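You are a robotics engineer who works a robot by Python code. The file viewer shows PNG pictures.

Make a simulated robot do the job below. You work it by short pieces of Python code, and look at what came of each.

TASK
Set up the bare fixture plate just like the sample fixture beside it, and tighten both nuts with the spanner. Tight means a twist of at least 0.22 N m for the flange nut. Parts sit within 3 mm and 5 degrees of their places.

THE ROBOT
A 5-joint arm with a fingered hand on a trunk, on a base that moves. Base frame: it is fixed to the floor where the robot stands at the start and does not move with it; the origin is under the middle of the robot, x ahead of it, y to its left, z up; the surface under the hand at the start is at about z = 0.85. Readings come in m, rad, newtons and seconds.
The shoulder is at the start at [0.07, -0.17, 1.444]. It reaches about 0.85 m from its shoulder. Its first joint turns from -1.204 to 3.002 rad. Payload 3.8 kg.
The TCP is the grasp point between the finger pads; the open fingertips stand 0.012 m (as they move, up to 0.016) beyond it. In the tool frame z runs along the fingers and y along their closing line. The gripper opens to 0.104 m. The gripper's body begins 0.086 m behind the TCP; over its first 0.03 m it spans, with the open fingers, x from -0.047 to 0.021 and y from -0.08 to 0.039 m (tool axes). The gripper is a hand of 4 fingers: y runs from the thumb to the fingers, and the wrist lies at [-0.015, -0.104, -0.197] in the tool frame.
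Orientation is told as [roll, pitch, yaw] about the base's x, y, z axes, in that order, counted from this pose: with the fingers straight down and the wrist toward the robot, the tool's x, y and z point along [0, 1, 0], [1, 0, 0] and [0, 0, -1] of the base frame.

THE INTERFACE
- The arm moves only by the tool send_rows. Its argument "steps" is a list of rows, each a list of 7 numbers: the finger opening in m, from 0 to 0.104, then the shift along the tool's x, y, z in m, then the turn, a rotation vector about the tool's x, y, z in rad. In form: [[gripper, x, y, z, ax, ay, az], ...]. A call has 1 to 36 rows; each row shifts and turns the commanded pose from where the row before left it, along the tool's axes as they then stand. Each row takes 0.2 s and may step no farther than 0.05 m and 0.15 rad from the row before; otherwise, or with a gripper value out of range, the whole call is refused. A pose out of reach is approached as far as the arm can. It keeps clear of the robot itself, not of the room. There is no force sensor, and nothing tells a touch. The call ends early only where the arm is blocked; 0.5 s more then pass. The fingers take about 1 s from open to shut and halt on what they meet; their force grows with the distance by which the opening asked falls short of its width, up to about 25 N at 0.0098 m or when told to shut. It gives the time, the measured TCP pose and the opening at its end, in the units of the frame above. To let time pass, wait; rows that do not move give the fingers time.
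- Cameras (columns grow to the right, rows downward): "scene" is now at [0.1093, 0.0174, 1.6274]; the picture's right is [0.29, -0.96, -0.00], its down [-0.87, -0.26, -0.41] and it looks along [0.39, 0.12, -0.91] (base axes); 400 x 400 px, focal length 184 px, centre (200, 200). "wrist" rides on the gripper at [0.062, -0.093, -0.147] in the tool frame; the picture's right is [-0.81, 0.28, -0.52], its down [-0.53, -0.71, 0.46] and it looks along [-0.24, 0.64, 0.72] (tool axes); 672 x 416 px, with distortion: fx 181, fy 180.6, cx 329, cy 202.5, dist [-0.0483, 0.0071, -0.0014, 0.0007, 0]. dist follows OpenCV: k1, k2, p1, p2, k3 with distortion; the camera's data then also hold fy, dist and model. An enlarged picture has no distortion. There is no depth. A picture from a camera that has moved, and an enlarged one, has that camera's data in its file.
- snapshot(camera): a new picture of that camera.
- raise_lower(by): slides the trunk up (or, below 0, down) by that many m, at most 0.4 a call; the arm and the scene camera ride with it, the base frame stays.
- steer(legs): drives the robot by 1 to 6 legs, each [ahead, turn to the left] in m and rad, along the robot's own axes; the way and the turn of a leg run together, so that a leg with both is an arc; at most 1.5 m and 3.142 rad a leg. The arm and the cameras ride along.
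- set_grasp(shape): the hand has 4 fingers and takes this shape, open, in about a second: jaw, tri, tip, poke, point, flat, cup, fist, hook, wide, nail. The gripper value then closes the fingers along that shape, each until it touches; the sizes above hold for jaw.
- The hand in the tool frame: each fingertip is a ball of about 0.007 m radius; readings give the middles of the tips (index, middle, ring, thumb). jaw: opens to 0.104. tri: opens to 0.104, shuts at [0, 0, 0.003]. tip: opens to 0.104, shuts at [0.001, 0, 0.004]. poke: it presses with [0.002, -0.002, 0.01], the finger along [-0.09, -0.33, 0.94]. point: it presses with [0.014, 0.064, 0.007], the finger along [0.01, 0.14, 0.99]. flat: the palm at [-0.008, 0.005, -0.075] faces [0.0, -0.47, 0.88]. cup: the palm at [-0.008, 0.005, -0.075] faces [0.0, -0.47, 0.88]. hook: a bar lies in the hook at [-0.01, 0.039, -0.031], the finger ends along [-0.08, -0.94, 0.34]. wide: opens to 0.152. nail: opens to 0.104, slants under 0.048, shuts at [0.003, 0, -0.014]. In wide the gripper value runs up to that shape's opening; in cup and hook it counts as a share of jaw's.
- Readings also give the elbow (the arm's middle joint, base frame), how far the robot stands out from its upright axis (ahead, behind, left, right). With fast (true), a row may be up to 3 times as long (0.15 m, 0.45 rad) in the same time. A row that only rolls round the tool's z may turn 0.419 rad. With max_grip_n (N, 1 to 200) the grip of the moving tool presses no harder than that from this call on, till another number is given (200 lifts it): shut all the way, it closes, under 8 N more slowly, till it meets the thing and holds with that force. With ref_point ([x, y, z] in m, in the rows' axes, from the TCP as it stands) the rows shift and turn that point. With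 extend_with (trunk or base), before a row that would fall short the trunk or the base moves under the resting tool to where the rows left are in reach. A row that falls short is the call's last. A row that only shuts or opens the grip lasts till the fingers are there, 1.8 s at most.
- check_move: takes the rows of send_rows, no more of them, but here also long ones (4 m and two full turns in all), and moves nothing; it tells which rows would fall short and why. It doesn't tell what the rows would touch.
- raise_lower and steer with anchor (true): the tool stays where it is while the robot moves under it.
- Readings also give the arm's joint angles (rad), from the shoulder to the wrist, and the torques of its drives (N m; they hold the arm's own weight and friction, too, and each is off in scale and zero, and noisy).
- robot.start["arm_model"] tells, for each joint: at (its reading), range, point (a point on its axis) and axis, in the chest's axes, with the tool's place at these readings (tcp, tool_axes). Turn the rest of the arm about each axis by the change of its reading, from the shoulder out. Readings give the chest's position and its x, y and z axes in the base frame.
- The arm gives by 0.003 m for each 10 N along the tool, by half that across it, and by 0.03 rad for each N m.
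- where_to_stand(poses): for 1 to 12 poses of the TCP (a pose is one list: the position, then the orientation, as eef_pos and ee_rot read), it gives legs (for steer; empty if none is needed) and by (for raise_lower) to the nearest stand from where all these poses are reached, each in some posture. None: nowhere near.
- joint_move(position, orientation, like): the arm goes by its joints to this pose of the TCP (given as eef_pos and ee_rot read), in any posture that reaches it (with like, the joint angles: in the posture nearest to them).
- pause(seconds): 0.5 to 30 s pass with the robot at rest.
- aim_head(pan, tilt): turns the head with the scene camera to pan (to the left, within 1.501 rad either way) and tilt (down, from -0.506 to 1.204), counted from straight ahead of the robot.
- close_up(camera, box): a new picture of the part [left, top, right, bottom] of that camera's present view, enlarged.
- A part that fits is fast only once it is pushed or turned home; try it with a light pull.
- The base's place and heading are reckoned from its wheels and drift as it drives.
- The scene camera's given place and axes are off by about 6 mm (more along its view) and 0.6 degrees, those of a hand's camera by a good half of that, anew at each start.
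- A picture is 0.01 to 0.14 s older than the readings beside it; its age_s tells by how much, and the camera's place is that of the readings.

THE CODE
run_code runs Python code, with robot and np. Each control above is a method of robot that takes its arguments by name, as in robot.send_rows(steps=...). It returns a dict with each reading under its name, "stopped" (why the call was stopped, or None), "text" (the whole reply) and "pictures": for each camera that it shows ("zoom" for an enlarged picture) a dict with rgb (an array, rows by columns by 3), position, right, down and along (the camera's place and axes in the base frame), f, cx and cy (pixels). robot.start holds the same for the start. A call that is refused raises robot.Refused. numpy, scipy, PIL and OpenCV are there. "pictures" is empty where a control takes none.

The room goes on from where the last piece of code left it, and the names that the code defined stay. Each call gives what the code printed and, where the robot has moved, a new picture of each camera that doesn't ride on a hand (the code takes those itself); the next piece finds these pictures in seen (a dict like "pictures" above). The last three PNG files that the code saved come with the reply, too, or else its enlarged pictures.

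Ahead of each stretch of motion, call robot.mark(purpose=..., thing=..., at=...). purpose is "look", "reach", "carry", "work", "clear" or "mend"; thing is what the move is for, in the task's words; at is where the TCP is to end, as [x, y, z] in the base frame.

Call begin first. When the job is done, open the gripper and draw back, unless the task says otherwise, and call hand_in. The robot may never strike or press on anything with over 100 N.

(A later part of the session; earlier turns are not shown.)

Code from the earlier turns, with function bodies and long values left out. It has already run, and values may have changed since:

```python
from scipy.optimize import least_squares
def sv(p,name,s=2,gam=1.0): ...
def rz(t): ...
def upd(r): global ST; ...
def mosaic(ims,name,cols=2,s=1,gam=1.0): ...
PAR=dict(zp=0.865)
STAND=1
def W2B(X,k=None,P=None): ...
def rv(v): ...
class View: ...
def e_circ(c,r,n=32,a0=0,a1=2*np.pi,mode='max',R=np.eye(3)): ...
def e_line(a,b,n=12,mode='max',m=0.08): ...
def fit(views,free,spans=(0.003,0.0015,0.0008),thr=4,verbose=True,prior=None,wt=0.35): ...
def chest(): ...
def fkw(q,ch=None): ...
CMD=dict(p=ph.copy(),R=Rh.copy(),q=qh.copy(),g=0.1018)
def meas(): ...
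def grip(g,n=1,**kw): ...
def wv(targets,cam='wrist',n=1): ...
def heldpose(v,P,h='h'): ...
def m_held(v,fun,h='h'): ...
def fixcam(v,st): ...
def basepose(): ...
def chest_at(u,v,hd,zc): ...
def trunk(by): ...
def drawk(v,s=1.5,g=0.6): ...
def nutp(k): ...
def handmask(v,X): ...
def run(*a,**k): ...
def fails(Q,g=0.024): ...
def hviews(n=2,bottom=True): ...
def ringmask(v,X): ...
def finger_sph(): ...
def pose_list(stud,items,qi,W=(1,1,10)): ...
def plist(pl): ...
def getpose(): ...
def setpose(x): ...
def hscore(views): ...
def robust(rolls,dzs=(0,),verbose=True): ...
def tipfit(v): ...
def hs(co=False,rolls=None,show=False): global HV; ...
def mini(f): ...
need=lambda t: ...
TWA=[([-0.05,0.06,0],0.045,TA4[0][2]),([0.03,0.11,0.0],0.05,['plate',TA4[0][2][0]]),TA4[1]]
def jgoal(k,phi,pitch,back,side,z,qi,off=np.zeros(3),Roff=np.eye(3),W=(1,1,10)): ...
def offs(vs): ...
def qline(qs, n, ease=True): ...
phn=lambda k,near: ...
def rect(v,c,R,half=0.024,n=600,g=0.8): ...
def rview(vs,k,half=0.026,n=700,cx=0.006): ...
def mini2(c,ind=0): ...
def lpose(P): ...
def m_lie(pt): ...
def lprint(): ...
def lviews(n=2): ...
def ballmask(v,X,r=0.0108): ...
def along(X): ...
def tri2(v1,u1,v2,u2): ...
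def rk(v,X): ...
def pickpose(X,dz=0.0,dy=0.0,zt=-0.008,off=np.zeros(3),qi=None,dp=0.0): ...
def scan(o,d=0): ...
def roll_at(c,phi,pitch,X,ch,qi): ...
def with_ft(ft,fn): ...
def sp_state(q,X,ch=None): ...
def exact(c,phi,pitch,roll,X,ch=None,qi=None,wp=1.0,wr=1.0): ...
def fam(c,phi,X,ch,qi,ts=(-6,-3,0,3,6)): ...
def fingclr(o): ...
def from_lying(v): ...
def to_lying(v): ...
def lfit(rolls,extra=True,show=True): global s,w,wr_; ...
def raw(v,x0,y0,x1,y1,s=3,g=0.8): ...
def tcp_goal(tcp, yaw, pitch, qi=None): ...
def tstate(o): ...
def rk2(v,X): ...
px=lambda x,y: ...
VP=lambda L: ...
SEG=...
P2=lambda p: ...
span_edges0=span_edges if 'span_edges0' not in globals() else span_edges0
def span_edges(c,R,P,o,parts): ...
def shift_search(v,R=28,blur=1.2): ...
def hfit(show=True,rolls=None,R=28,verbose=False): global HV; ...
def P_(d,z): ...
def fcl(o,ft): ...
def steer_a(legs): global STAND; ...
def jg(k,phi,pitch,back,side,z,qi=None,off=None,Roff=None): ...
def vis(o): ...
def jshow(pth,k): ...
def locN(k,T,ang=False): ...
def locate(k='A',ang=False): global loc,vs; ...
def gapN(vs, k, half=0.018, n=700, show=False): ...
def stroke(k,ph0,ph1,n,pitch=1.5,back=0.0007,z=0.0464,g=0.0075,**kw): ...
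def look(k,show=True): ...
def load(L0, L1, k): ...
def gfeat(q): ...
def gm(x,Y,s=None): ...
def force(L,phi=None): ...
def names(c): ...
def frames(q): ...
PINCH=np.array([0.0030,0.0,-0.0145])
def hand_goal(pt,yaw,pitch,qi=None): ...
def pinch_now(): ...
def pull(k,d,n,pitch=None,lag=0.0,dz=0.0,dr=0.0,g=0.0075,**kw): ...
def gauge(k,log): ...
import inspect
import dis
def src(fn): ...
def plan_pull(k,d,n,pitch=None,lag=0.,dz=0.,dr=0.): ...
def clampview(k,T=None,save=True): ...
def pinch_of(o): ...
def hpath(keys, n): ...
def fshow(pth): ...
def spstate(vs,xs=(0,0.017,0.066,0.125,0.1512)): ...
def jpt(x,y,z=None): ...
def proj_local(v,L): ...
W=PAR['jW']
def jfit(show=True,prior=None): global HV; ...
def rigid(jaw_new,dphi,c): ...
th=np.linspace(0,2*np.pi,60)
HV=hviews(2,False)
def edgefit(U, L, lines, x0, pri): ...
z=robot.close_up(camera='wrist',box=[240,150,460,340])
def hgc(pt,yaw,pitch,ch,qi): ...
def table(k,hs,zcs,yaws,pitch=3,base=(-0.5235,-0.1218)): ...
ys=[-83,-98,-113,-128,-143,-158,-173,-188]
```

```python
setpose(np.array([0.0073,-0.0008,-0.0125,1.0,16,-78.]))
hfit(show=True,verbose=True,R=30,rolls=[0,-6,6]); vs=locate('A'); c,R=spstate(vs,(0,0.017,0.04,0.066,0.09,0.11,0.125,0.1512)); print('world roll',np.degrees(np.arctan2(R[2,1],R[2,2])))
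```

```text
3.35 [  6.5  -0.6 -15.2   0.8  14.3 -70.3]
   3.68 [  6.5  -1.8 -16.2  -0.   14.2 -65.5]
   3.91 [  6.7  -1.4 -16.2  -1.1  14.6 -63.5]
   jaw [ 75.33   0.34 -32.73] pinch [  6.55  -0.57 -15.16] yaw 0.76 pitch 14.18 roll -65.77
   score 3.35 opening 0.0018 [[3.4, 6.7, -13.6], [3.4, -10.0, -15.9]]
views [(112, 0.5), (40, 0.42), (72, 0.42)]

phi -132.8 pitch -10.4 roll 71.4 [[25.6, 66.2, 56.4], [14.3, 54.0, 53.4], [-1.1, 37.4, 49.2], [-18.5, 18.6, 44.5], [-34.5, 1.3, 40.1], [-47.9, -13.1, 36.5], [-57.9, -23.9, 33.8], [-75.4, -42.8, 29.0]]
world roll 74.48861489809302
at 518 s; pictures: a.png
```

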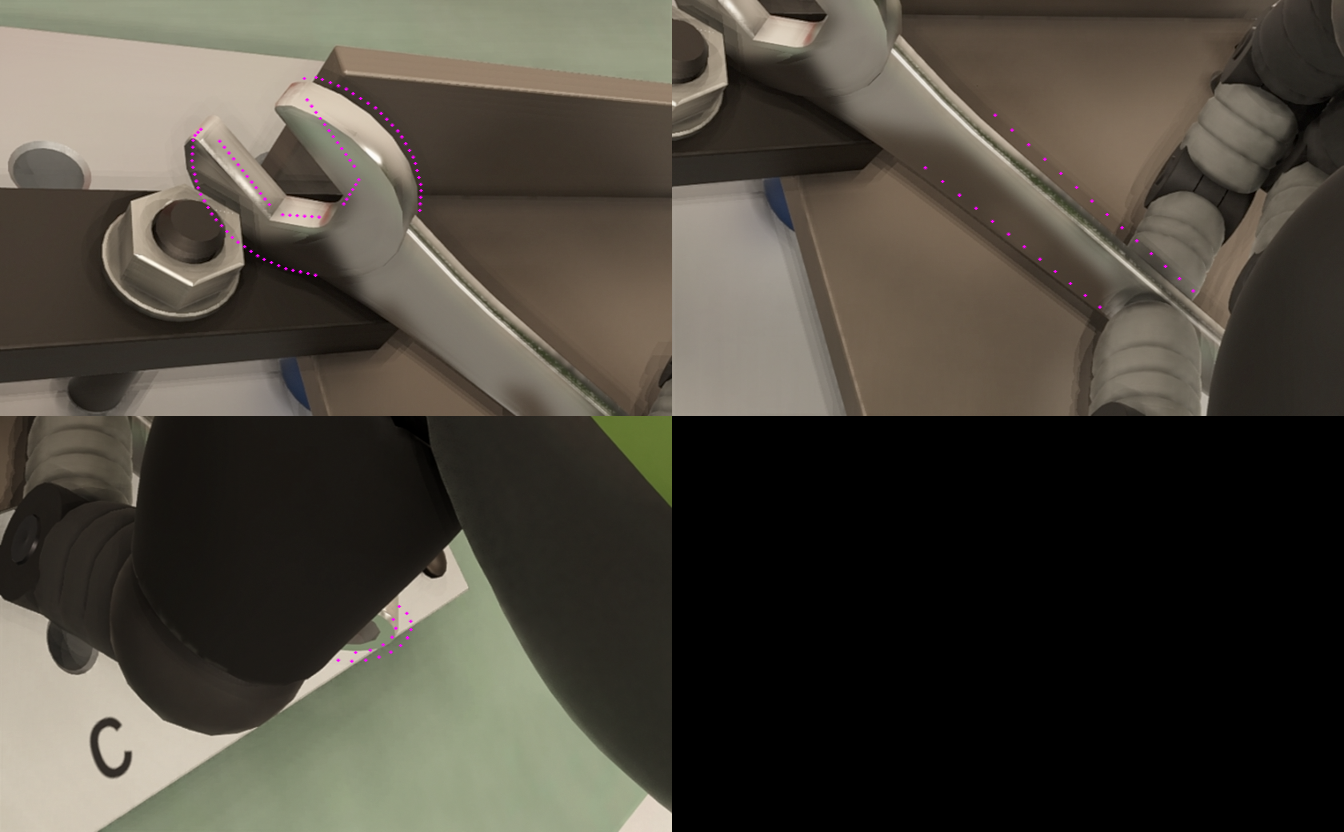

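```python
zv=HV[0]
L=[jpt(-0.0092,W),jpt(-0.0092,-W),jpt(0.0039,-W),jpt(0.0076,0),np.array([0.0145,0.0075,0]),jpt(-0.0092,W,-0.0027),jpt(-0.0092,-W,-0.0027),jpt(0.0039,-W,-0.0027)]
U=np.array([[277,104],[187,146],[272,222],[327,222],[415,217],[303,82],[216,117],[287,196]],float)
lines=[([0.03,0.0062,0],[0.09,0.0056,0],np.array([[590,378]],float))]
s=edgefit(U,L,lines,[6,-1,-12,0,16,-80],lambda zz:np.array([(zz[1]+1)/0.7,(zz[2]+12.5)/2]))
c,R=spstate(vs,(0,0.017,0.04,0.066,0.09,0.11,0.125,0.1512)); print('world roll',np.degrees(np.arctan2(R[2,1],R[2,2])))
C_,r_=finger_sph(); p_,R_=meas()
Pf=W2B(p_+C_@R_.T); print((((Pf-c)@R)[[0,1,10,11,19,20]]*1e3).round(1))
H=c+np.c_[0.0016+0.0148*np.cos(th),0.0148*np.sin(th),0*th]@R.T; print('head lowest',H[H[:,2].argmin()]*1e3)
mosaic([drawk(HV[0],1.0,0.8),drawk(HV[1],1.0,0.8),drawk(HV[2],1.0,0.9)],'a.png',2)
```

```text
[  6.9  -1.7 -16.   -1.2  14.9 -81. ] 63.5 [ 1.3  1.5  6.9 -3.2 -3.7 -1.  -2.2  3.6  1.7  0.1 -4.   0.3  0.8  0.2 -2.5 -0.3 -1.5 -1.1 -1.8]
phi -130.9 pitch -10.9 roll 78.0 [[23.2, 68.9, 57.7], [12.3, 56.3, 54.5], [-2.5, 39.2, 50.2], [-19.2, 19.9, 45.3], [-34.6, 2.1, 40.7], [-47.5, -12.7, 37.0], [-57.1, -23.9, 34.1], [-74.0, -43.3, 29.2]]
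world roll 85.05713861962208
[[ 74.8   0.2 -10.3]
 [ 74.6   2.4 -15.7]
 [ 73.9  -0.3   6.5]
 [ 73.3   0.6  12.7]
 [ 76.8  -8.1  -7.6]
 [ 76.4  -8.1   0.2]]
head lowest [21.2765 68.5875 42.6992]
at 518 s; pictures: a.png
```

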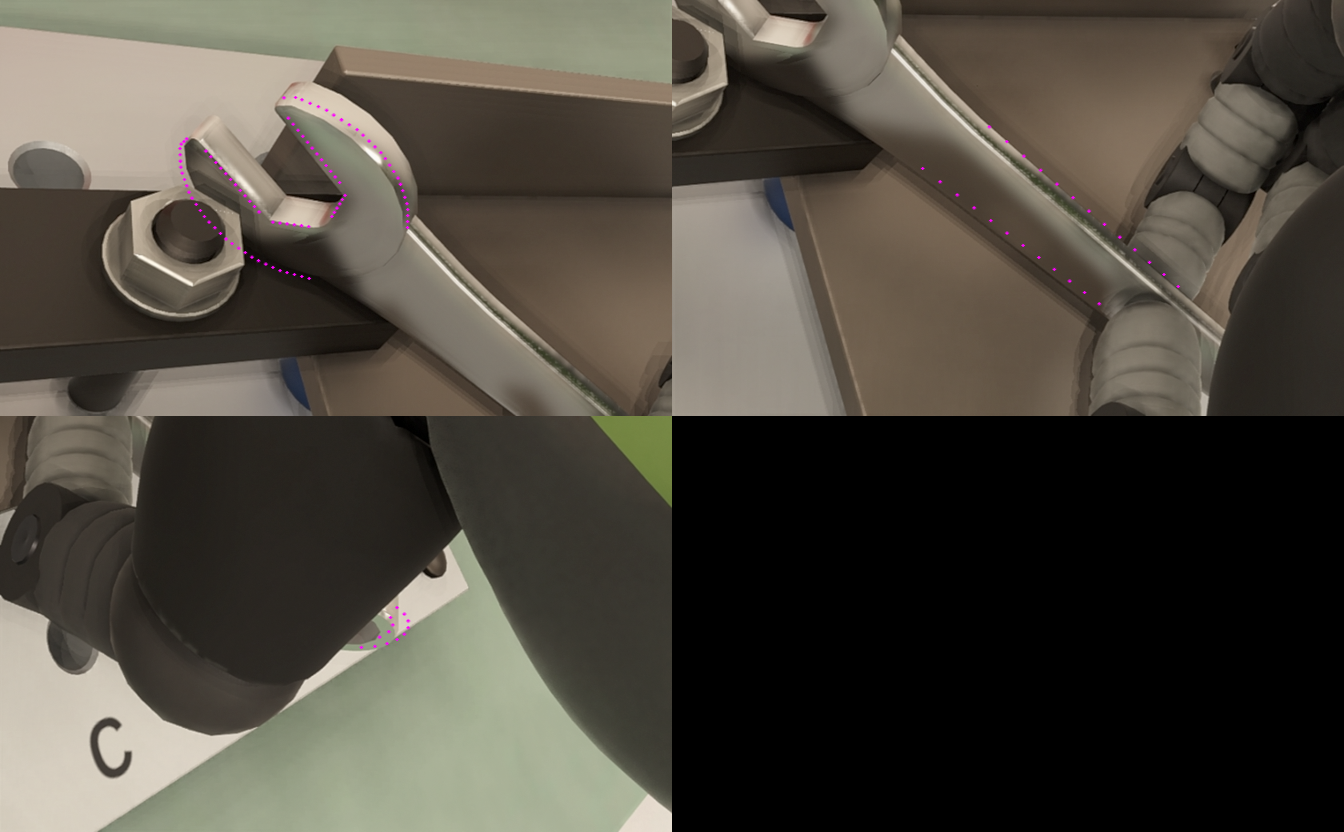

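```python
print({k:round(PAR[k],4) for k in ['pl','pw','su','sv','zb','ballu','ballv','ballr','ballh']})
b=basepose()
for zc in (1.40,1.36,1.33,1.30,1.27):
    ch=chest_at(b[0][0],b[0][1],b[1],zc)
    for u in (-0.025,0.0):
        r1=hgc(np.array([u,0.163,0.003]),-90,3,ch,np.array([-0.1,0.55,1.7,-1.5,1.5])); r2=hgc(np.array([u+0.013,0.158,0.025]),-90,13,ch,r1[0])
        print(zc,u,r1[0].round(2),round(r1[1],1),'|',r2[0].round(2),round(r2[1],1))
```

```text
{'pl': 0.1299, 'pw': 0.09, 'su': 0.0002, 'sv': 0.3398, 'zb': -0.02, 'ballu': 0.1002, 'ballv': -0.3139, 'ballr': 0.0094, 'ballh': 0.0392}
1.4 -0.025 [-0.12  0.55  1.62 -1.47  1.45] -5.6 | [-0.02  0.57  1.58 -1.66  1.31] -6.2
1.4 0.0 [-0.1   0.59  1.56 -1.42  1.45] -3.7 | [-0.    0.6   1.52 -1.61  1.3 ] -4.5
1.36 -0.025 [-0.14  0.6   1.76 -1.59  1.47] -3.0 | [-0.04  0.61  1.72 -1.77  1.32] -3.6
1.36 0.0 [-0.13  0.64  1.71 -1.54  1.47] -1.0 | [-0.03  0.65  1.66 -1.72  1.31] -1.6
1.33 -0.025 [-0.15  0.64  1.85 -1.67  1.48] -0.9 | [-0.04  0.65  1.81 -1.85  1.32] -1.6
1.33 0.0 [-0.14  0.68  1.8  -1.62  1.49] 1.2 | [-0.03  0.68  1.75 -1.79  1.31] 0.5
1.3 -0.025 [-0.15  0.68  1.94 -1.76  1.49] 1.2 | [-0.03  0.68  1.89 -1.93  1.31] 0.4
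1.3 0.0 [-0.14  0.72  1.89 -1.7   1.5 ] 3.4 | [-0.03  0.72  1.84 -1.87  1.31] 2.7
1.27 -0.025 [-0.14  0.71  2.02 -1.84  1.49] 3.3 | [-0.02  0.72  1.97 -2.01  1.3 ] 2.5
1.27 0.0 [-0.14  0.76  1.97 -1.78  1.5 ] 5.7 | [-0.03  0.76  1.92 -1.94  1.31] 4.9
at 518 s; pictures: none, as the robot has not moved
```

```python
OFF=offs(vs)
pn=pinch_now()
p=hpath([(pn+[-0.0005,-0.0005,0.012],-133,4.5),(pn+[-0.001,0.004,0.045],-130,7)],6); fshow(p)
f_=fails([o[2] for o in p],0.0); print(f_)
if not f_[0]:
    robot.mark(purpose='mend',thing='spanner: carry it to the gap between the plates to pinch it anew',at=[float(x) for x in p[-1][0]])
    run(p,0.0)
    z=robot.close_up(camera='wrist',box=[240,150,460,340]); sv(z['pictures']['zoom'],'z.png',2,0.7)
```

```text
[-22.4  11.5  49.1] [-133.     4.2    4.6] [-0.293  0.567  1.579 -1.752  2.15 ] [28.9488  7.9052 37.8114 -1.8849]
[-22.7  11.4  57. ] [-133.     4.6    5.3] [-0.295  0.575  1.604 -1.786  2.145] [32.2083 15.9144 40.8478  5.4134]
[-22.9  11.8  66.2] [-132.6    5.1    6. ] [-0.297  0.584  1.633 -1.823  2.133] [35.5713 25.1436 44.994  14.2081]
[-23.   13.   75.4] [-131.8    5.8    6.6] [-0.3    0.594  1.662 -1.855  2.114] [38.9776 34.3326 49.9169 23.3242]
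[-23.1  14.5  83.2] [-130.8    6.5    7. ] [-0.301  0.604  1.687 -1.88   2.092] [42.8353 42.2316 54.6664 31.2788]
[-23.1  15.9  88.6] [-130.     7.     7.2] [-0.301  0.61   1.704 -1.897  2.075] [45.9128 47.6144 58.1392 36.748 ]
([], '')
t 520.1 bench mm [-24.1  11.7  73.9] err mm [ 0.7  0.7 -0.8] rot err [-1. -1.  2.] yaw -39.4 tilt 10.1 open 0.0014 chest z 1.4778 tq [1.41, 9.6, 3.54, -0.52, 0.03]
at 520 s; pictures: scene, z.png
```

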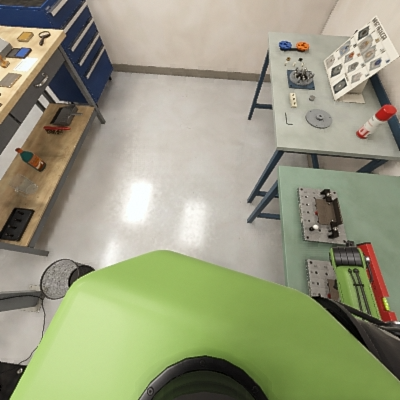

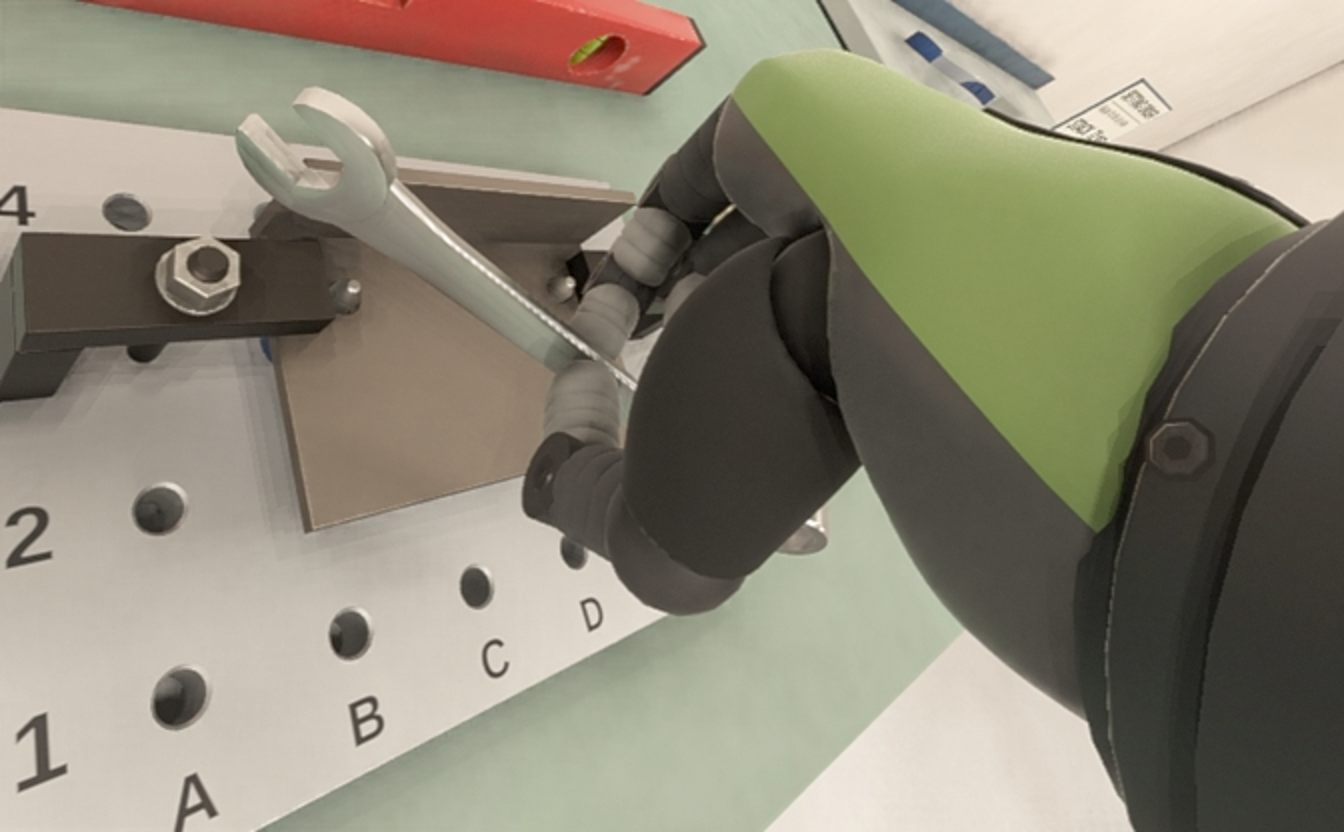

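```python
p=hpath([(np.array([-0.020,0.075,0.150]),-113,6.5),(np.array([-0.012,0.158,0.235]),-90,6.0)],11)
for o in p[::2]: print((pinch_of(o)*1e3).round(1),tstate(o)[1].round(1),o[2].round(3))
f_=fails([o[2] for o in p],0.0); print(f_)
if not f_[0] and min(o[2][3] for o in p)>-1.98:
    robot.mark(purpose='mend',thing='spanner: carry it to the gap between the plates to pinch it anew',at=[float(x) for x in p[-1][0]-[0,0,0.193]])
    run(p,0.0)
    print(ST['chest position'])
    if ST['opening']>0.0005:
        trunk(1.285-ST['chest position'][2])
    z=robot.close_up(camera='wrist',box=[200,130,480,360]); sv(z['pictures']['zoom'],'z.png',2,0.7)
```

```text
[-22.8  23.9  96.9] [-127.7    6.9    6.7] [-0.3    0.621  1.735 -1.902  2.044]
[-21.6  48.  122. ] [-120.7    6.7    5.6] [-0.289  0.652  1.821 -1.917  1.948]
[-19.8  78.6 153.7] [-112.     6.5    4.8] [-0.257  0.689  1.908 -1.93   1.817]
[-17.1 110.6 186.6] [-103.     6.3    4.7] [-0.208  0.723  1.977 -1.934  1.672]
[-14.3 138.8 215.4] [-95.2   6.1   5.2] [-0.153  0.747  2.021 -1.928  1.538]
[-12. 158. 235.] [-90.    6.    5.9] [-0.111  0.76   2.043 -1.916  1.445]
([], '')
t 522.7 bench mm [-11.1 153.6 222.1] err mm [-0.6  0.1  1.1] rot err [-2. -2.  1.] yaw 0.3 tilt 8.6 open 0.0014 chest z 1.4778 tq [3.97, 10.29, 3.6, 0.11, 0.1]
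[-0.1358, -0.1534, 1.4778]
t 525.4 bench mm [-10.4 152.8  29.4] err mm [ 1.1 -0.5  1.1] rot err [-0.  0.  1.] yaw 0.4 tilt 8.5 open 0.0014 chest z 1.2876 tq [4.02, 9.36, 3.03, 0.09, 0.11]
at 525 s; pictures: scene, z.png
```

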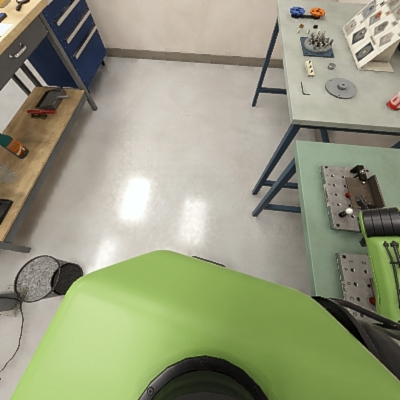

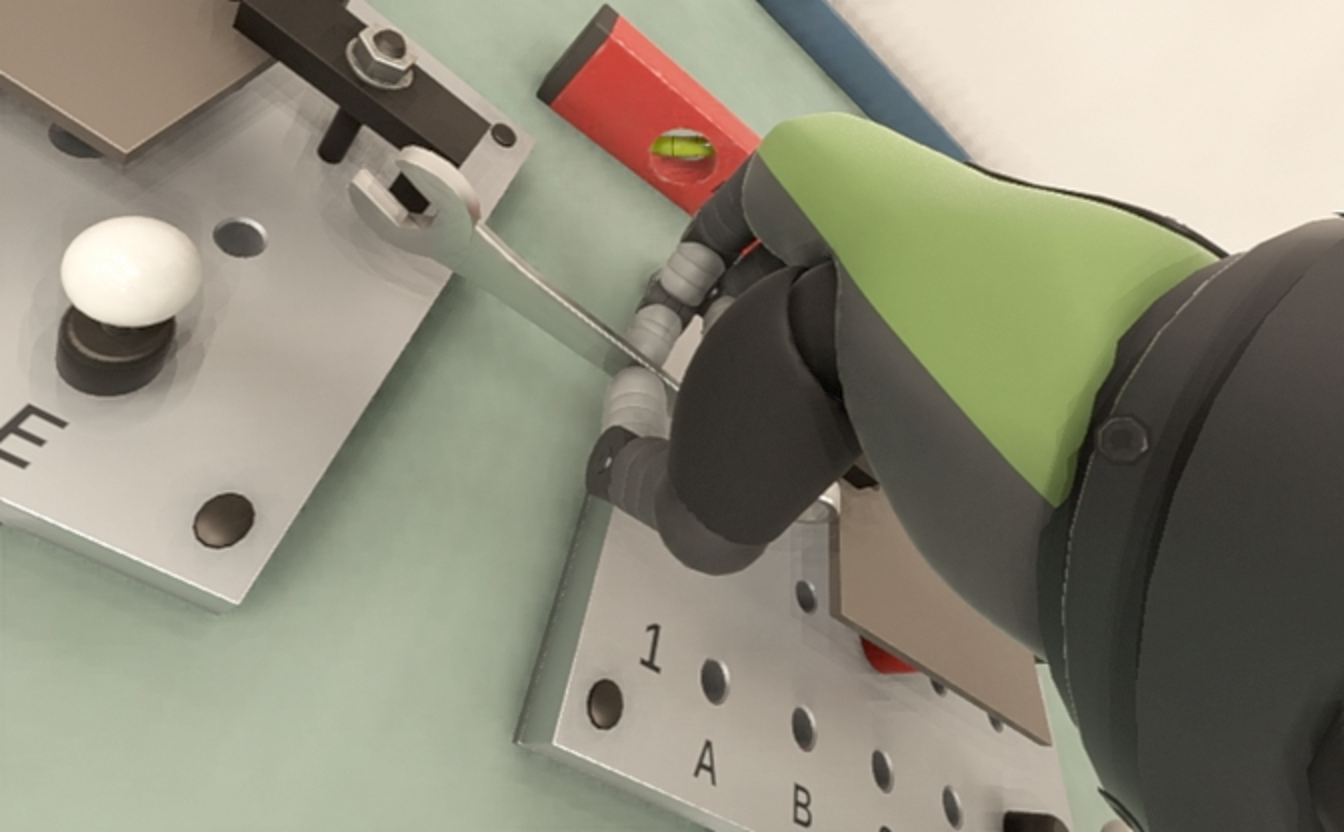

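```python
TWB=[([-0.06,0.08,0],0.045,[TWA[0][2][0],'plate']),([-0.045,0.24,0.0],0.05,TWA[2][2])]
def locB(T=None):
    vs=wv(TWB if T is None else T,n=2); pz=vs[0].pose; loc={'n%s_%d'%(pz,j):0.003 for j in range(6)}
    fit(vs,loc,(0.003,0.002,0.001,0.0005,0.0003),prior={j:0 for j in loc},thr=2.5)
    return vs
vs=locB(); mosaic([drawk(v,1.0,0.8) for v in vs],'a.png',2)
zv=fixcam(View(z['pictures']['zoom'],'wrist',STAND,'wzz',[]),ST)
L=[jpt(-0.0092,W),jpt(-0.0092,-W),jpt(0.0039,-W),jpt(0.0076,0),np.array([0.0145,0.0075,0]),jpt(-0.0092,W,-0.0027),jpt(-0.0092,-W,-0.0027)]
U=np.array([[398,163],[350,187],[397,225],[424,228],[481,223],[412,146],[364,168]],float)/2
lines=[([0.03,0.0062,0],[0.09,0.0056,0],np.array([[590,315],[670,381]],float)/2)]
s=edgefit(U,L,lines,[6,-1,-14,0,14,-80],lambda zz:np.array([(zz[1]+1.5)/0.7,(zz[2]+14.5)/1.5]))
c,R=spstate(vs,(0,0.017,0.074,0.125,0.1512)); print('world roll',np.degrees(np.arctan2(R[2,1],R[2,2]))); OFF=offs(vs); print(OFF[0]*1e3,pinch_now()*1e3,tstate([CMD['p'],CMD['R']])[1])
```

```text
views [(71, 0.67), (39, 0.5)]

[  7.9  -1.7 -13.4  -2.9  14.5 -82.3] 4.0 [ 0.1 -0.1  0.8 -1.5 -0.9  0.5  1.1  0.7  0.1  0.  -1.1  0.6 -0.1 -0.1  0.1 -0.5 -0.3  0.7]
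phi -85.6 pitch -8.2 roll 81.6 [[-20.4, 232.4, 51.3], [-19.1, 215.7, 48.9], [-14.8, 159.4, 40.8], [-10.9, 109.1, 33.5], [-8.9, 83.2, 29.8]]
world roll 88.01463774441513
[-0.4924 -0.2338  0.7593] [-13.0095 157.8222  42.3071] [-90.0335   6.0363   5.9876]
at 525 s; pictures: a.png
```

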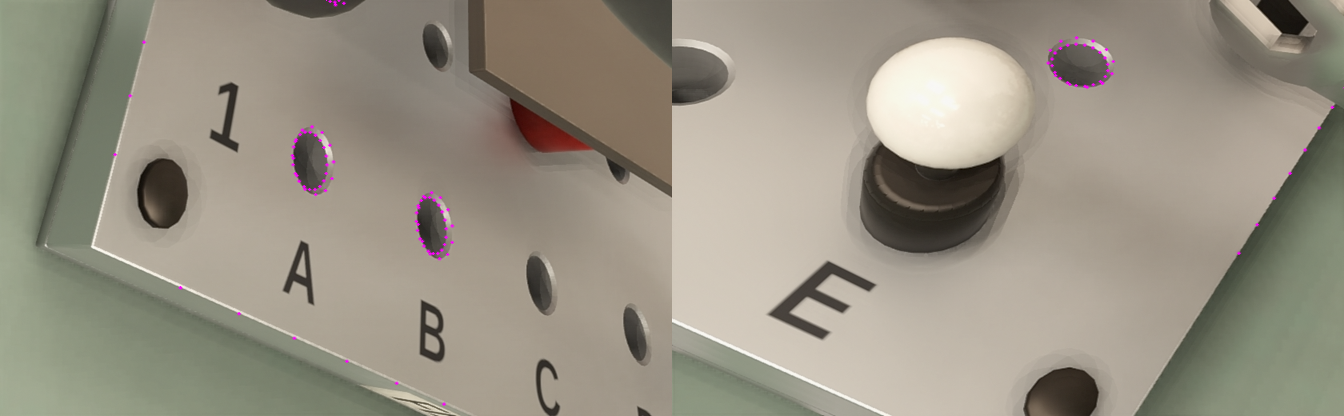

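```python
p=hpath([(np.array([-0.0105,0.1575,0.024]),-94,10.5),(np.array([-0.0100,0.1575,0.0137]),-94.5,12.0)],6)
for o in p: print((pinch_of(o)*1e3).round(1),tstate(o)[1].round(1),o[2].round(3))
f_=fails([o[2] for o in p],0.0); print(f_)
if not f_[0] and min(o[2][3] for o in p)>-1.98:
    robot.mark(purpose='mend',thing='spanner: lay it flat across the gap between the plates',at=[float(x) for x in p[-1][0]])
    run(p,0.0)
    z=robot.close_up(camera='wrist',box=[200,130,480,360]); sv(z['pictures']['zoom'],'z.png',2,0.7)
    vs=locB(); spstate(vs,(0,0.074,0.1512)); print(force(ST,-90))
```

```text
[-12.4 157.7  39. ] [-91.1   7.    5. ] [-0.097  0.746  2.015 -1.927  1.435]
[-11.6 157.6  34. ] [-92.4   8.4   4. ] [-0.072  0.728  1.981 -1.946  1.419]
[-10.9 157.5  28.2] [-93.5   9.7   2.9] [-0.049  0.712  1.945 -1.96   1.404]
[-10.4 157.5  22.4] [-94.1  10.8   2. ] [-0.033  0.698  1.913 -1.964  1.39 ]
[-10.1 157.5  17.2] [-94.4  11.6   1.3] [-0.023  0.688  1.889 -1.964  1.38 ]
[-10.  157.5  13.7] [-94.5  12.    0.9] [-0.019  0.682  1.874 -1.961  1.373]
([], '')
t 527.0 bench mm [-11.4 151.3   0.2] err mm [-1.2 -0.3  0. ] rot err [1. 0. 1.] yaw -4.4 tilt 12.0 open 0.0014 chest z 1.2876 tq [4.34, 8.89, 3.49, -0.05, 0.09]
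views [(77, 1.06), (42, 0.54)]

phi -91.5 pitch -2.7 roll 82.1 [[-11.2, 233.4, 15.8], [-13.2, 159.6, 12.3], [-15.2, 82.5, 8.7]]
(np.float64(0.3795758957109271), np.float64(0.7476603202542386), array([-0.8866, -0.3643, -0.0926,  0.0197,  0.0235]))
at 527 s; pictures: scene, z.png
```

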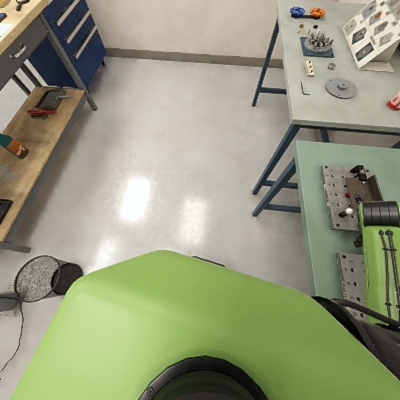

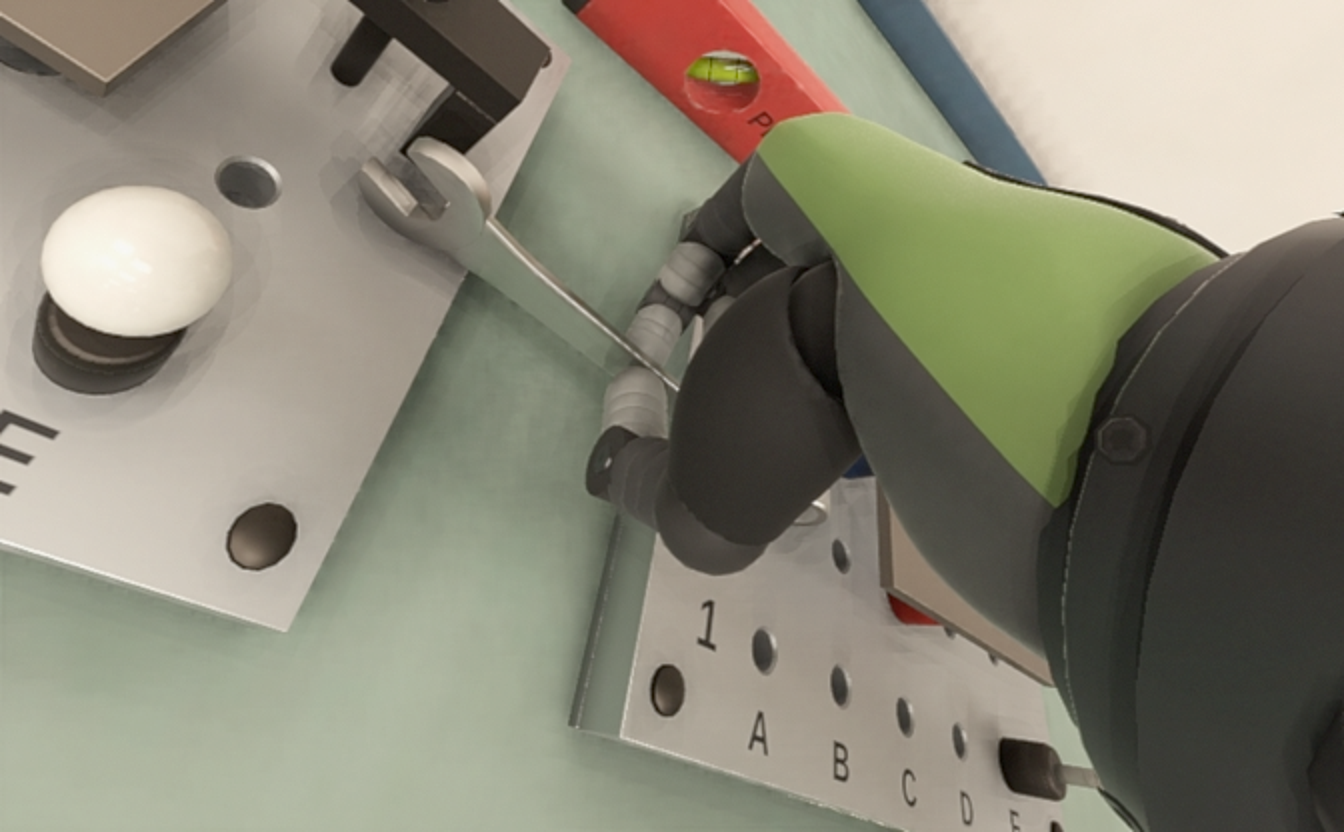

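```python
pn=pinch_now()
p=hpath([(pn+[-0.0085,0.001,-0.0015],-92.5,10)],4)
f_=fails([o[2] for o in p],0.009); print(f_)
if not f_[0]:
    run(p,0.009)
    z=robot.close_up(camera='wrist',box=[200,130,480,360]); sv(z['pictures']['zoom'],'z.png',2,0.7)
```

```text
([], '')
t 528.3 bench mm [-18.1 152.5  -1.4] err mm [ 0.4 -0.5  0.2] rot err [ 0.  1. -1.] yaw -2.5 tilt 10.0 open 0.0073 chest z 1.2876 tq [4.41, 8.82, 3.97, -0.1, 0.12]
at 528 s; pictures: scene, z.png
```

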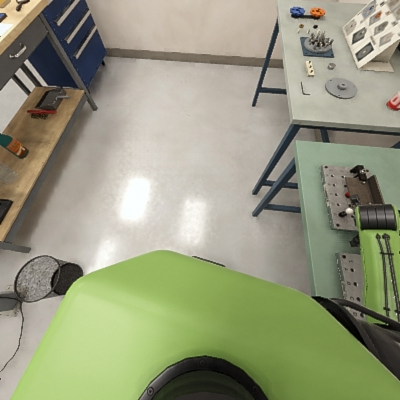

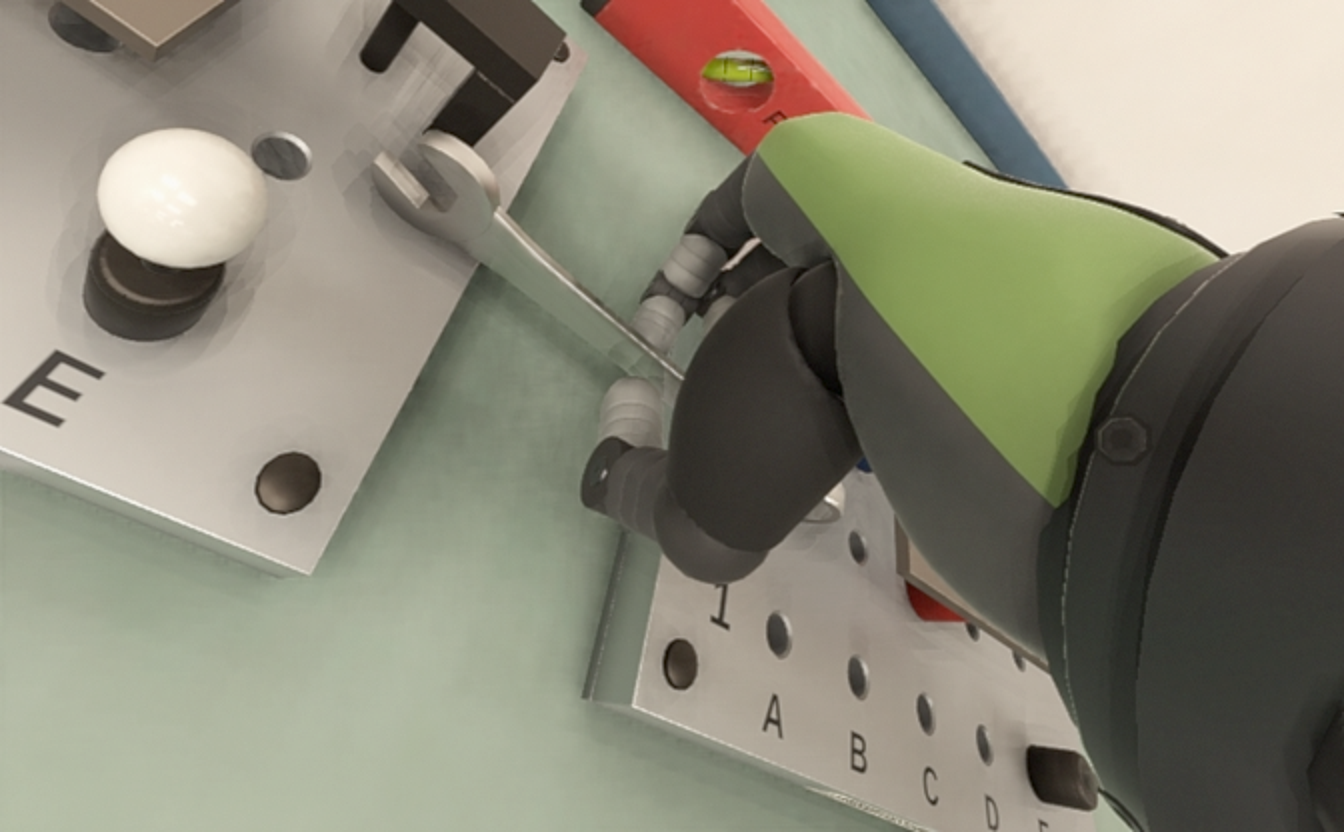

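```python
vs=locB()
zv=fixcam(View(z['pictures']['zoom'],'wrist',STAND,'wzz',[]),ST)
U=np.array([[419,146],[375,161],[418,208],[444,212],[498,209],[433,130],[386,149]],float)/2
lines=[([0.03,0.0062,0],[0.09,0.0056,0],np.array([[590,299],[682,378]],float)/2)]
def pri(zz):
    c,R=heldpose(vs[0],PAR)
    H=c+np.c_[0.0016+0.0148*np.cos(th),0.0148*np.sin(th),0*th+0.0*th]@R.T
    G=c+np.c_[0.1512+0.0102*np.cos(th),0.0102*np.sin(th),0*th]@R.T
    return np.array([(H[:,2].min()-0.0004)/0.0005,(G[:,2].min()-0.0008)/0.0007])
s=edgefit(U,L,lines,[6,1,-14,0,12,-80],pri)
c,R=spstate(vs,(0,0.017,0.074,0.125,0.1512)); print('world roll',np.degrees(np.arctan2(R[2,1],R[2,2])))
C_,r_=finger_sph(); p_,R_=meas()
Pf=W2B(p_+C_@R_.T); print((((Pf-c)@R)[[0,1,10,11,19,20]]*1e3).round(1))
```

```text
views [(73, 0.87), (40, 0.66)]

[  6.   -0.5 -16.1   2.5  11.6 -84.1] 3.6 [-0.4 -0.7  0.7  0.7 -0.9 -0.   0.4  0.1 -0.6 -0.4 -1.   0.4  1.3  0.5 -0.8  0.5  0.3 -0.2]
phi -94.9 pitch -1.7 roll 85.3 [[-13.1, 232.7, 15.3], [-14.5, 215.8, 14.8], [-19.4, 159.0, 13.1], [-23.7, 108.2, 11.6], [-25.9, 82.1, 10.8]]
world roll 85.57157967999288
[[ 74.2  -0.5 -12.6]
 [ 73.7   1.3 -18.1]
 [ 75.3  -0.2   9. ]
 [ 75.2   1.2  15.1]
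 [ 76.   -8.7  -9.4]
 [ 76.9  -8.5   3.1]]
at 528 s; pictures: 4689_zoom.png, 4690_zoom.png, 4691_zoom.png
```

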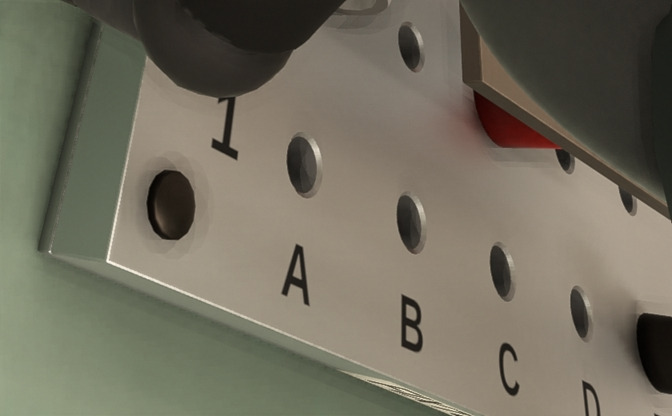

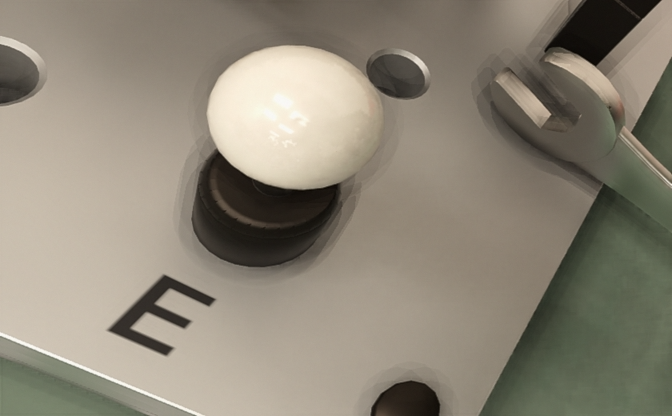

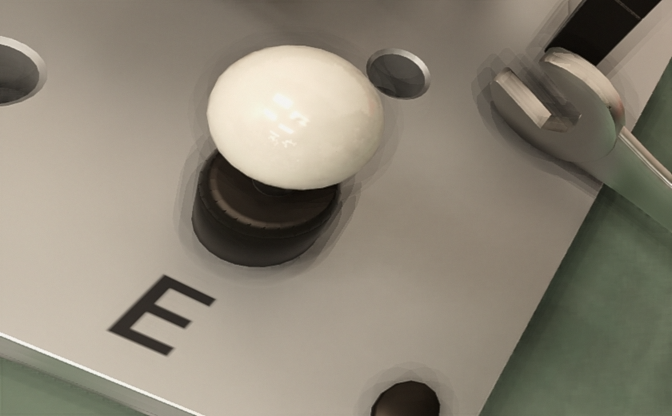

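```python
pn=pinch_now()
p=hpath([(pn+[-0.004,0.0005,0.0025],-93,8.5),(pn+[-0.0165,0.002,0.0068],-94,5)],6)
f_=fails([o[2] for o in p],0.018); print(f_)
if not f_[0]:
    run(p,0.018); print(ST['fingertips'])
    z=robot.close_up(camera='wrist',box=[200,130,480,360]); sv(z['pictures']['zoom'],'z.png',2,0.7)
```

```text
([], '')
t 529.8 bench mm [-35.3 155.    5.1] err mm [-0.3 -1.2  0.3] rot err [-5.  1.  5.] yaw -3.6 tilt 5.4 open 0.017 chest z 1.2876 tq [4.84, 8.6, 3.47, -0.09, 0.03]
[[0.0026, 0.0162, -0.0125], [-0.0076, -0.0039, -0.047], [-0.0253, -0.0074, -0.0551], [0.0029, -0.0171, -0.0145]]
at 530 s; pictures: scene, z.png
```

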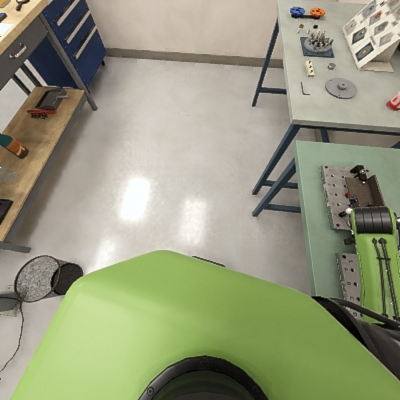

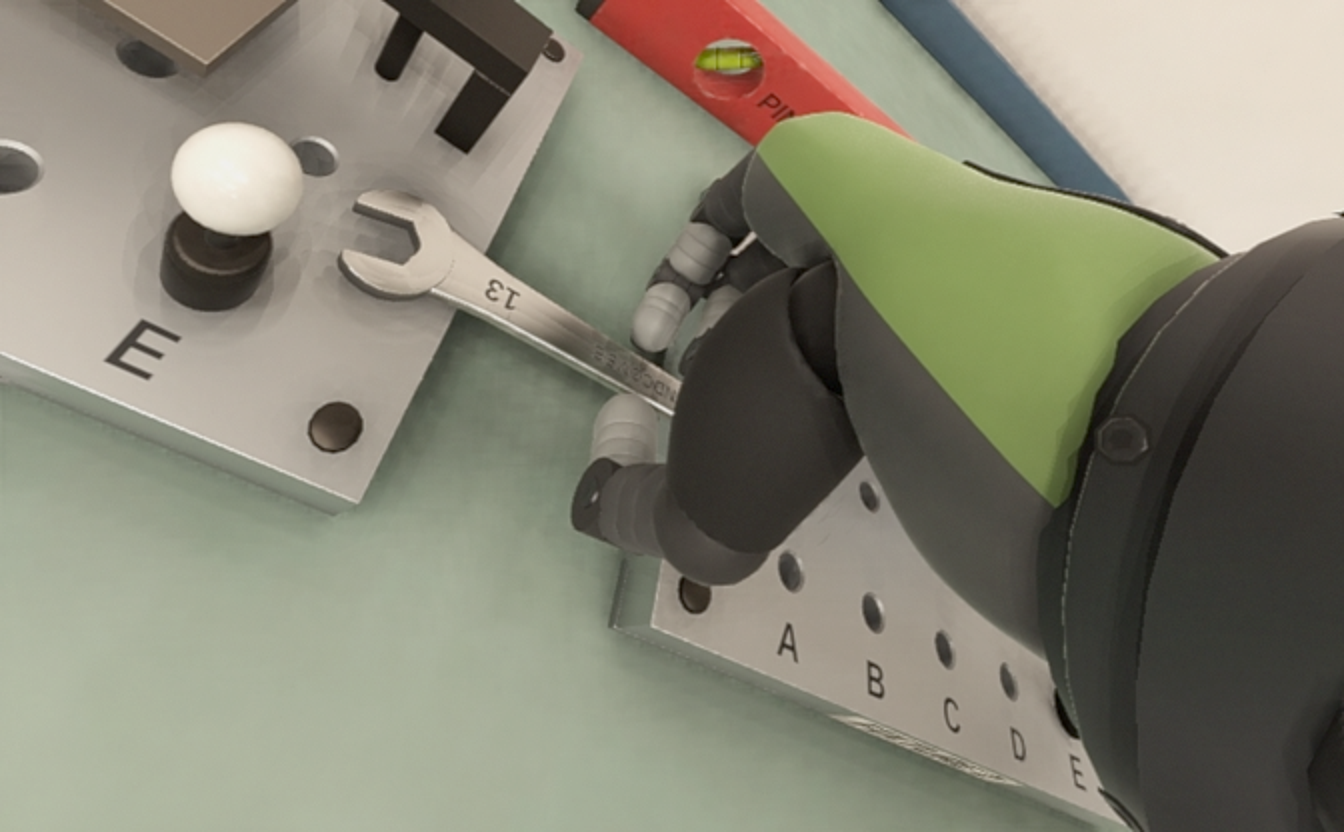

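```python
import types
def srcall(co,name=''):
    out=[]
    for i in dis.get_instructions(co):
        if i.opname in ('RESUME','PUSH_NULL','PRECALL','CACHE','KW_NAMES','COPY_FREE_VARS','MAKE_CELL'): continue
        a=i.argrepr.replace('NULL + ','').replace(' + NULL','').replace('NULL|self + ','').replace('|self','')
        if a.startswith('<code'): a='<code>'
        if i.opname.startswith('LOAD'): out.append(a)
        elif i.opname.startswith('STORE'): out.append('=>'+a+';')
        elif i.opname=='BINARY_OP': out.append('('+a+')')
        elif i.opname.startswith('CALL'): out.append('call%s'%i.arg)
        elif i.opname=='BINARY_SUBSCR': out.append('[]')
        else: out.append(i.opname.lower()[:9]+(':'+a if a else ''))
    print(name or co.co_name,':',' '.join(out))
    for c_ in co.co_consts:
        if isinstance(c_,types.CodeType): srcall(c_,'   >'+c_.co_name)
srcall(hviews.__code__.co_consts[[isinstance(c_,types.CodeType) for c_ in hviews.__code__.co_consts].index(True)])
srcall(m_held.__code__); srcall(heldpose.__code__)
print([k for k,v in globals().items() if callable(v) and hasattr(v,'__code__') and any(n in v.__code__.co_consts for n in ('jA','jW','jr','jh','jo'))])
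```

```text
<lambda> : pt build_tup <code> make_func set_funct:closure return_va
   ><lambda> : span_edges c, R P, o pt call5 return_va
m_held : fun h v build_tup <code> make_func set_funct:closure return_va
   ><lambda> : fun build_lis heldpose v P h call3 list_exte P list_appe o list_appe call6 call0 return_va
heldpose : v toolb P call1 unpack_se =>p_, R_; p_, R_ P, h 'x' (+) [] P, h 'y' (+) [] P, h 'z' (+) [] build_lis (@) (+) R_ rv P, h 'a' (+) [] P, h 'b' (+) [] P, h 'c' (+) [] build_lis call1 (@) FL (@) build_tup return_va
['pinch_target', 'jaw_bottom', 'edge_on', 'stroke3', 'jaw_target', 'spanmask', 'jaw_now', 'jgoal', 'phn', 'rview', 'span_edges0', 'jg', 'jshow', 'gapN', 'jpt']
at 530 s; pictures: none, as the robot has not moved
```

```python
srcall(span_edges0.__code__); print(); srcall(span_edges.__code__); print(); srcall(ringmask.__code__); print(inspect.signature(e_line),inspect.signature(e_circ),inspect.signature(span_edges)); srcall(e_circ.__code__); srcall(e_line.__code__); srcall(handmask.__code__)
```

```text
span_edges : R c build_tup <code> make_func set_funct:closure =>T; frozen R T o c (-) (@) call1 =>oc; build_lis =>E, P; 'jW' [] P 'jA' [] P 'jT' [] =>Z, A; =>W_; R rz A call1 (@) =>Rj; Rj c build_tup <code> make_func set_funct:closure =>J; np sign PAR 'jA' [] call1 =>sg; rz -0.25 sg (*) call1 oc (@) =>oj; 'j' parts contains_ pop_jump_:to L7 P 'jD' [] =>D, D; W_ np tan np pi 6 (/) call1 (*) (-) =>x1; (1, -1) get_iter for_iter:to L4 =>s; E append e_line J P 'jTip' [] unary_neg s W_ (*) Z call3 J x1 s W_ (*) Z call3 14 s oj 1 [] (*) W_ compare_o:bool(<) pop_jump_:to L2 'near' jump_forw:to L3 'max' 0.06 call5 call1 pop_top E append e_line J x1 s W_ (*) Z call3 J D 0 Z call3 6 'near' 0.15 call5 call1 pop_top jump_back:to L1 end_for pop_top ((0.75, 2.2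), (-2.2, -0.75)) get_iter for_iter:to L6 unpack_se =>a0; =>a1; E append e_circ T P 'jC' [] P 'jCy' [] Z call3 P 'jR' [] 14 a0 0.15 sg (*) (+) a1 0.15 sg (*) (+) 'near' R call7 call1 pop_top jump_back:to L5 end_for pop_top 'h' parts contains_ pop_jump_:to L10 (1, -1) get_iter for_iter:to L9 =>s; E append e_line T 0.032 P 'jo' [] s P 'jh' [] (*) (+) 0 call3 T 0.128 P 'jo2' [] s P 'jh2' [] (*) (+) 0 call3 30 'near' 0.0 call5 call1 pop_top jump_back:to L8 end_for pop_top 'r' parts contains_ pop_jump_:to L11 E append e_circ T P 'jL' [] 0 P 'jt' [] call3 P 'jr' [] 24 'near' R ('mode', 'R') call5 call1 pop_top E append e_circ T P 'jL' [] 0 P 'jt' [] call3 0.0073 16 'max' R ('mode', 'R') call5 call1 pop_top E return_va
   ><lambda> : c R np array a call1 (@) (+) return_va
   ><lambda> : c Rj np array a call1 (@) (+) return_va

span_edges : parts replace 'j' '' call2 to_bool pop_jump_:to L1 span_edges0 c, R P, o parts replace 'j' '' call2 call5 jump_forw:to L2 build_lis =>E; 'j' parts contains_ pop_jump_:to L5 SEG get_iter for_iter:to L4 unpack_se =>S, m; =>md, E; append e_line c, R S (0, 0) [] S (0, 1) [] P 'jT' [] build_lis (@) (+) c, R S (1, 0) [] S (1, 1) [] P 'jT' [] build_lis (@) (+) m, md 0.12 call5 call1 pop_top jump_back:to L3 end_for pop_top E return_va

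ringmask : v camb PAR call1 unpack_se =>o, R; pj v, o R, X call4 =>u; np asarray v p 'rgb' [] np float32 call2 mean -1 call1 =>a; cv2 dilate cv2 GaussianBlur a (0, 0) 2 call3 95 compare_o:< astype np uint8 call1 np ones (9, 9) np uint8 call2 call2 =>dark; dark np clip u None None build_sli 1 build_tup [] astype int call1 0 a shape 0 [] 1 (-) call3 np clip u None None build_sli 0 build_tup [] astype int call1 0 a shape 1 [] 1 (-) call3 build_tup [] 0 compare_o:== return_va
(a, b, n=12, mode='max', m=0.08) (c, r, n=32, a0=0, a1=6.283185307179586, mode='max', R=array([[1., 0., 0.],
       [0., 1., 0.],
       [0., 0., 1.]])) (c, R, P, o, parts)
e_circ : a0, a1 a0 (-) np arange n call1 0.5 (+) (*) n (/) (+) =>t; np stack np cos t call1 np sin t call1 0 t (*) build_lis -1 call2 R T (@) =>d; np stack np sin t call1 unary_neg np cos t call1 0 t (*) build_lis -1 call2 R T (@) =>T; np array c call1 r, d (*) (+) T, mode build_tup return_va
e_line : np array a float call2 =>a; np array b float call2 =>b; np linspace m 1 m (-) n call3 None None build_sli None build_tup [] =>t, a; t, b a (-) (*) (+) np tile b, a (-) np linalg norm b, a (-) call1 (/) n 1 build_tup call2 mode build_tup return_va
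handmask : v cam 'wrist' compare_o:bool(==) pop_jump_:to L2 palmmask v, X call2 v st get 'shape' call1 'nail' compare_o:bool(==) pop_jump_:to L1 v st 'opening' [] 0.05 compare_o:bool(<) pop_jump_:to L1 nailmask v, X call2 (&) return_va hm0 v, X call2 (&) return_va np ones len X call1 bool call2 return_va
at 530 s; pictures: none, as the robot has not moved
```

```python
SEG_old=[(S.copy(),m,md) for S,m,md in SEG]; PAR_old={k:PAR[k] for k in ('jA','jCy','jo','jo2','jt')}; print(PAR_old,len(SEG))
SEG[:]=[(S*np.array([1,-1])[None,:S.shape[1]] if S.shape[1]==2 else S*np.array([1,-1,1]),m,md) for S,m,md in SEG_old]
for k in ('jA','jCy','jo','jo2'): PAR[k]=-PAR_old[k]
PAR['jt']=0.0067
PAR.update(yu=-0.030,yv=0.232,ya=np.radians(-93),yz=0.0027,yp=0.,yr=0.)
def ypose(P): return np.array([P['yu'],P['yv'],P['yz']]), rz(P['ya'])@rv(np.array([P['yr'],-P['yp'],0.]))
def m_y(parts): return lambda P,o: span_edges(*ypose(P),P,o,parts)
def yviews():
    c,R=ypose(PAR)
    vs=wv(TWB+[(c+R@[0.006,0,0],0.019,[m_y('j')]),(c+R@[0.05,0,0],0.028,[m_y('h')]),(c+R@[0.15,0,0.005],0.016,[m_y('r')])],n=2)
    pz=vs[0].pose; loc={'n%s_%d'%(pz,j):0.003 for j in range(6)}
    fit(vs[:2],loc,(0.003,0.002,0.001,0.0005,0.0003),prior={j:0 for j in loc},thr=2.5)
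    vs[3].keep=handmask; vs[4].keep=ringmask; vs[4].isring=True
    return vs
vs=yviews()
mosaic([drawk(v,1.0,0.8) for v in vs[2:]],'a.png',2)
```

```text
{'jA': -0.2590437337601656, 'jCy': -0.00042510777889024883, 'jo': -0.0017, 'jo2': 0.0, 'jt': 0.0030424677815948627} 19
views [(68, 0.67), (39, 0.47)]
at 530 s; pictures: a.png
```

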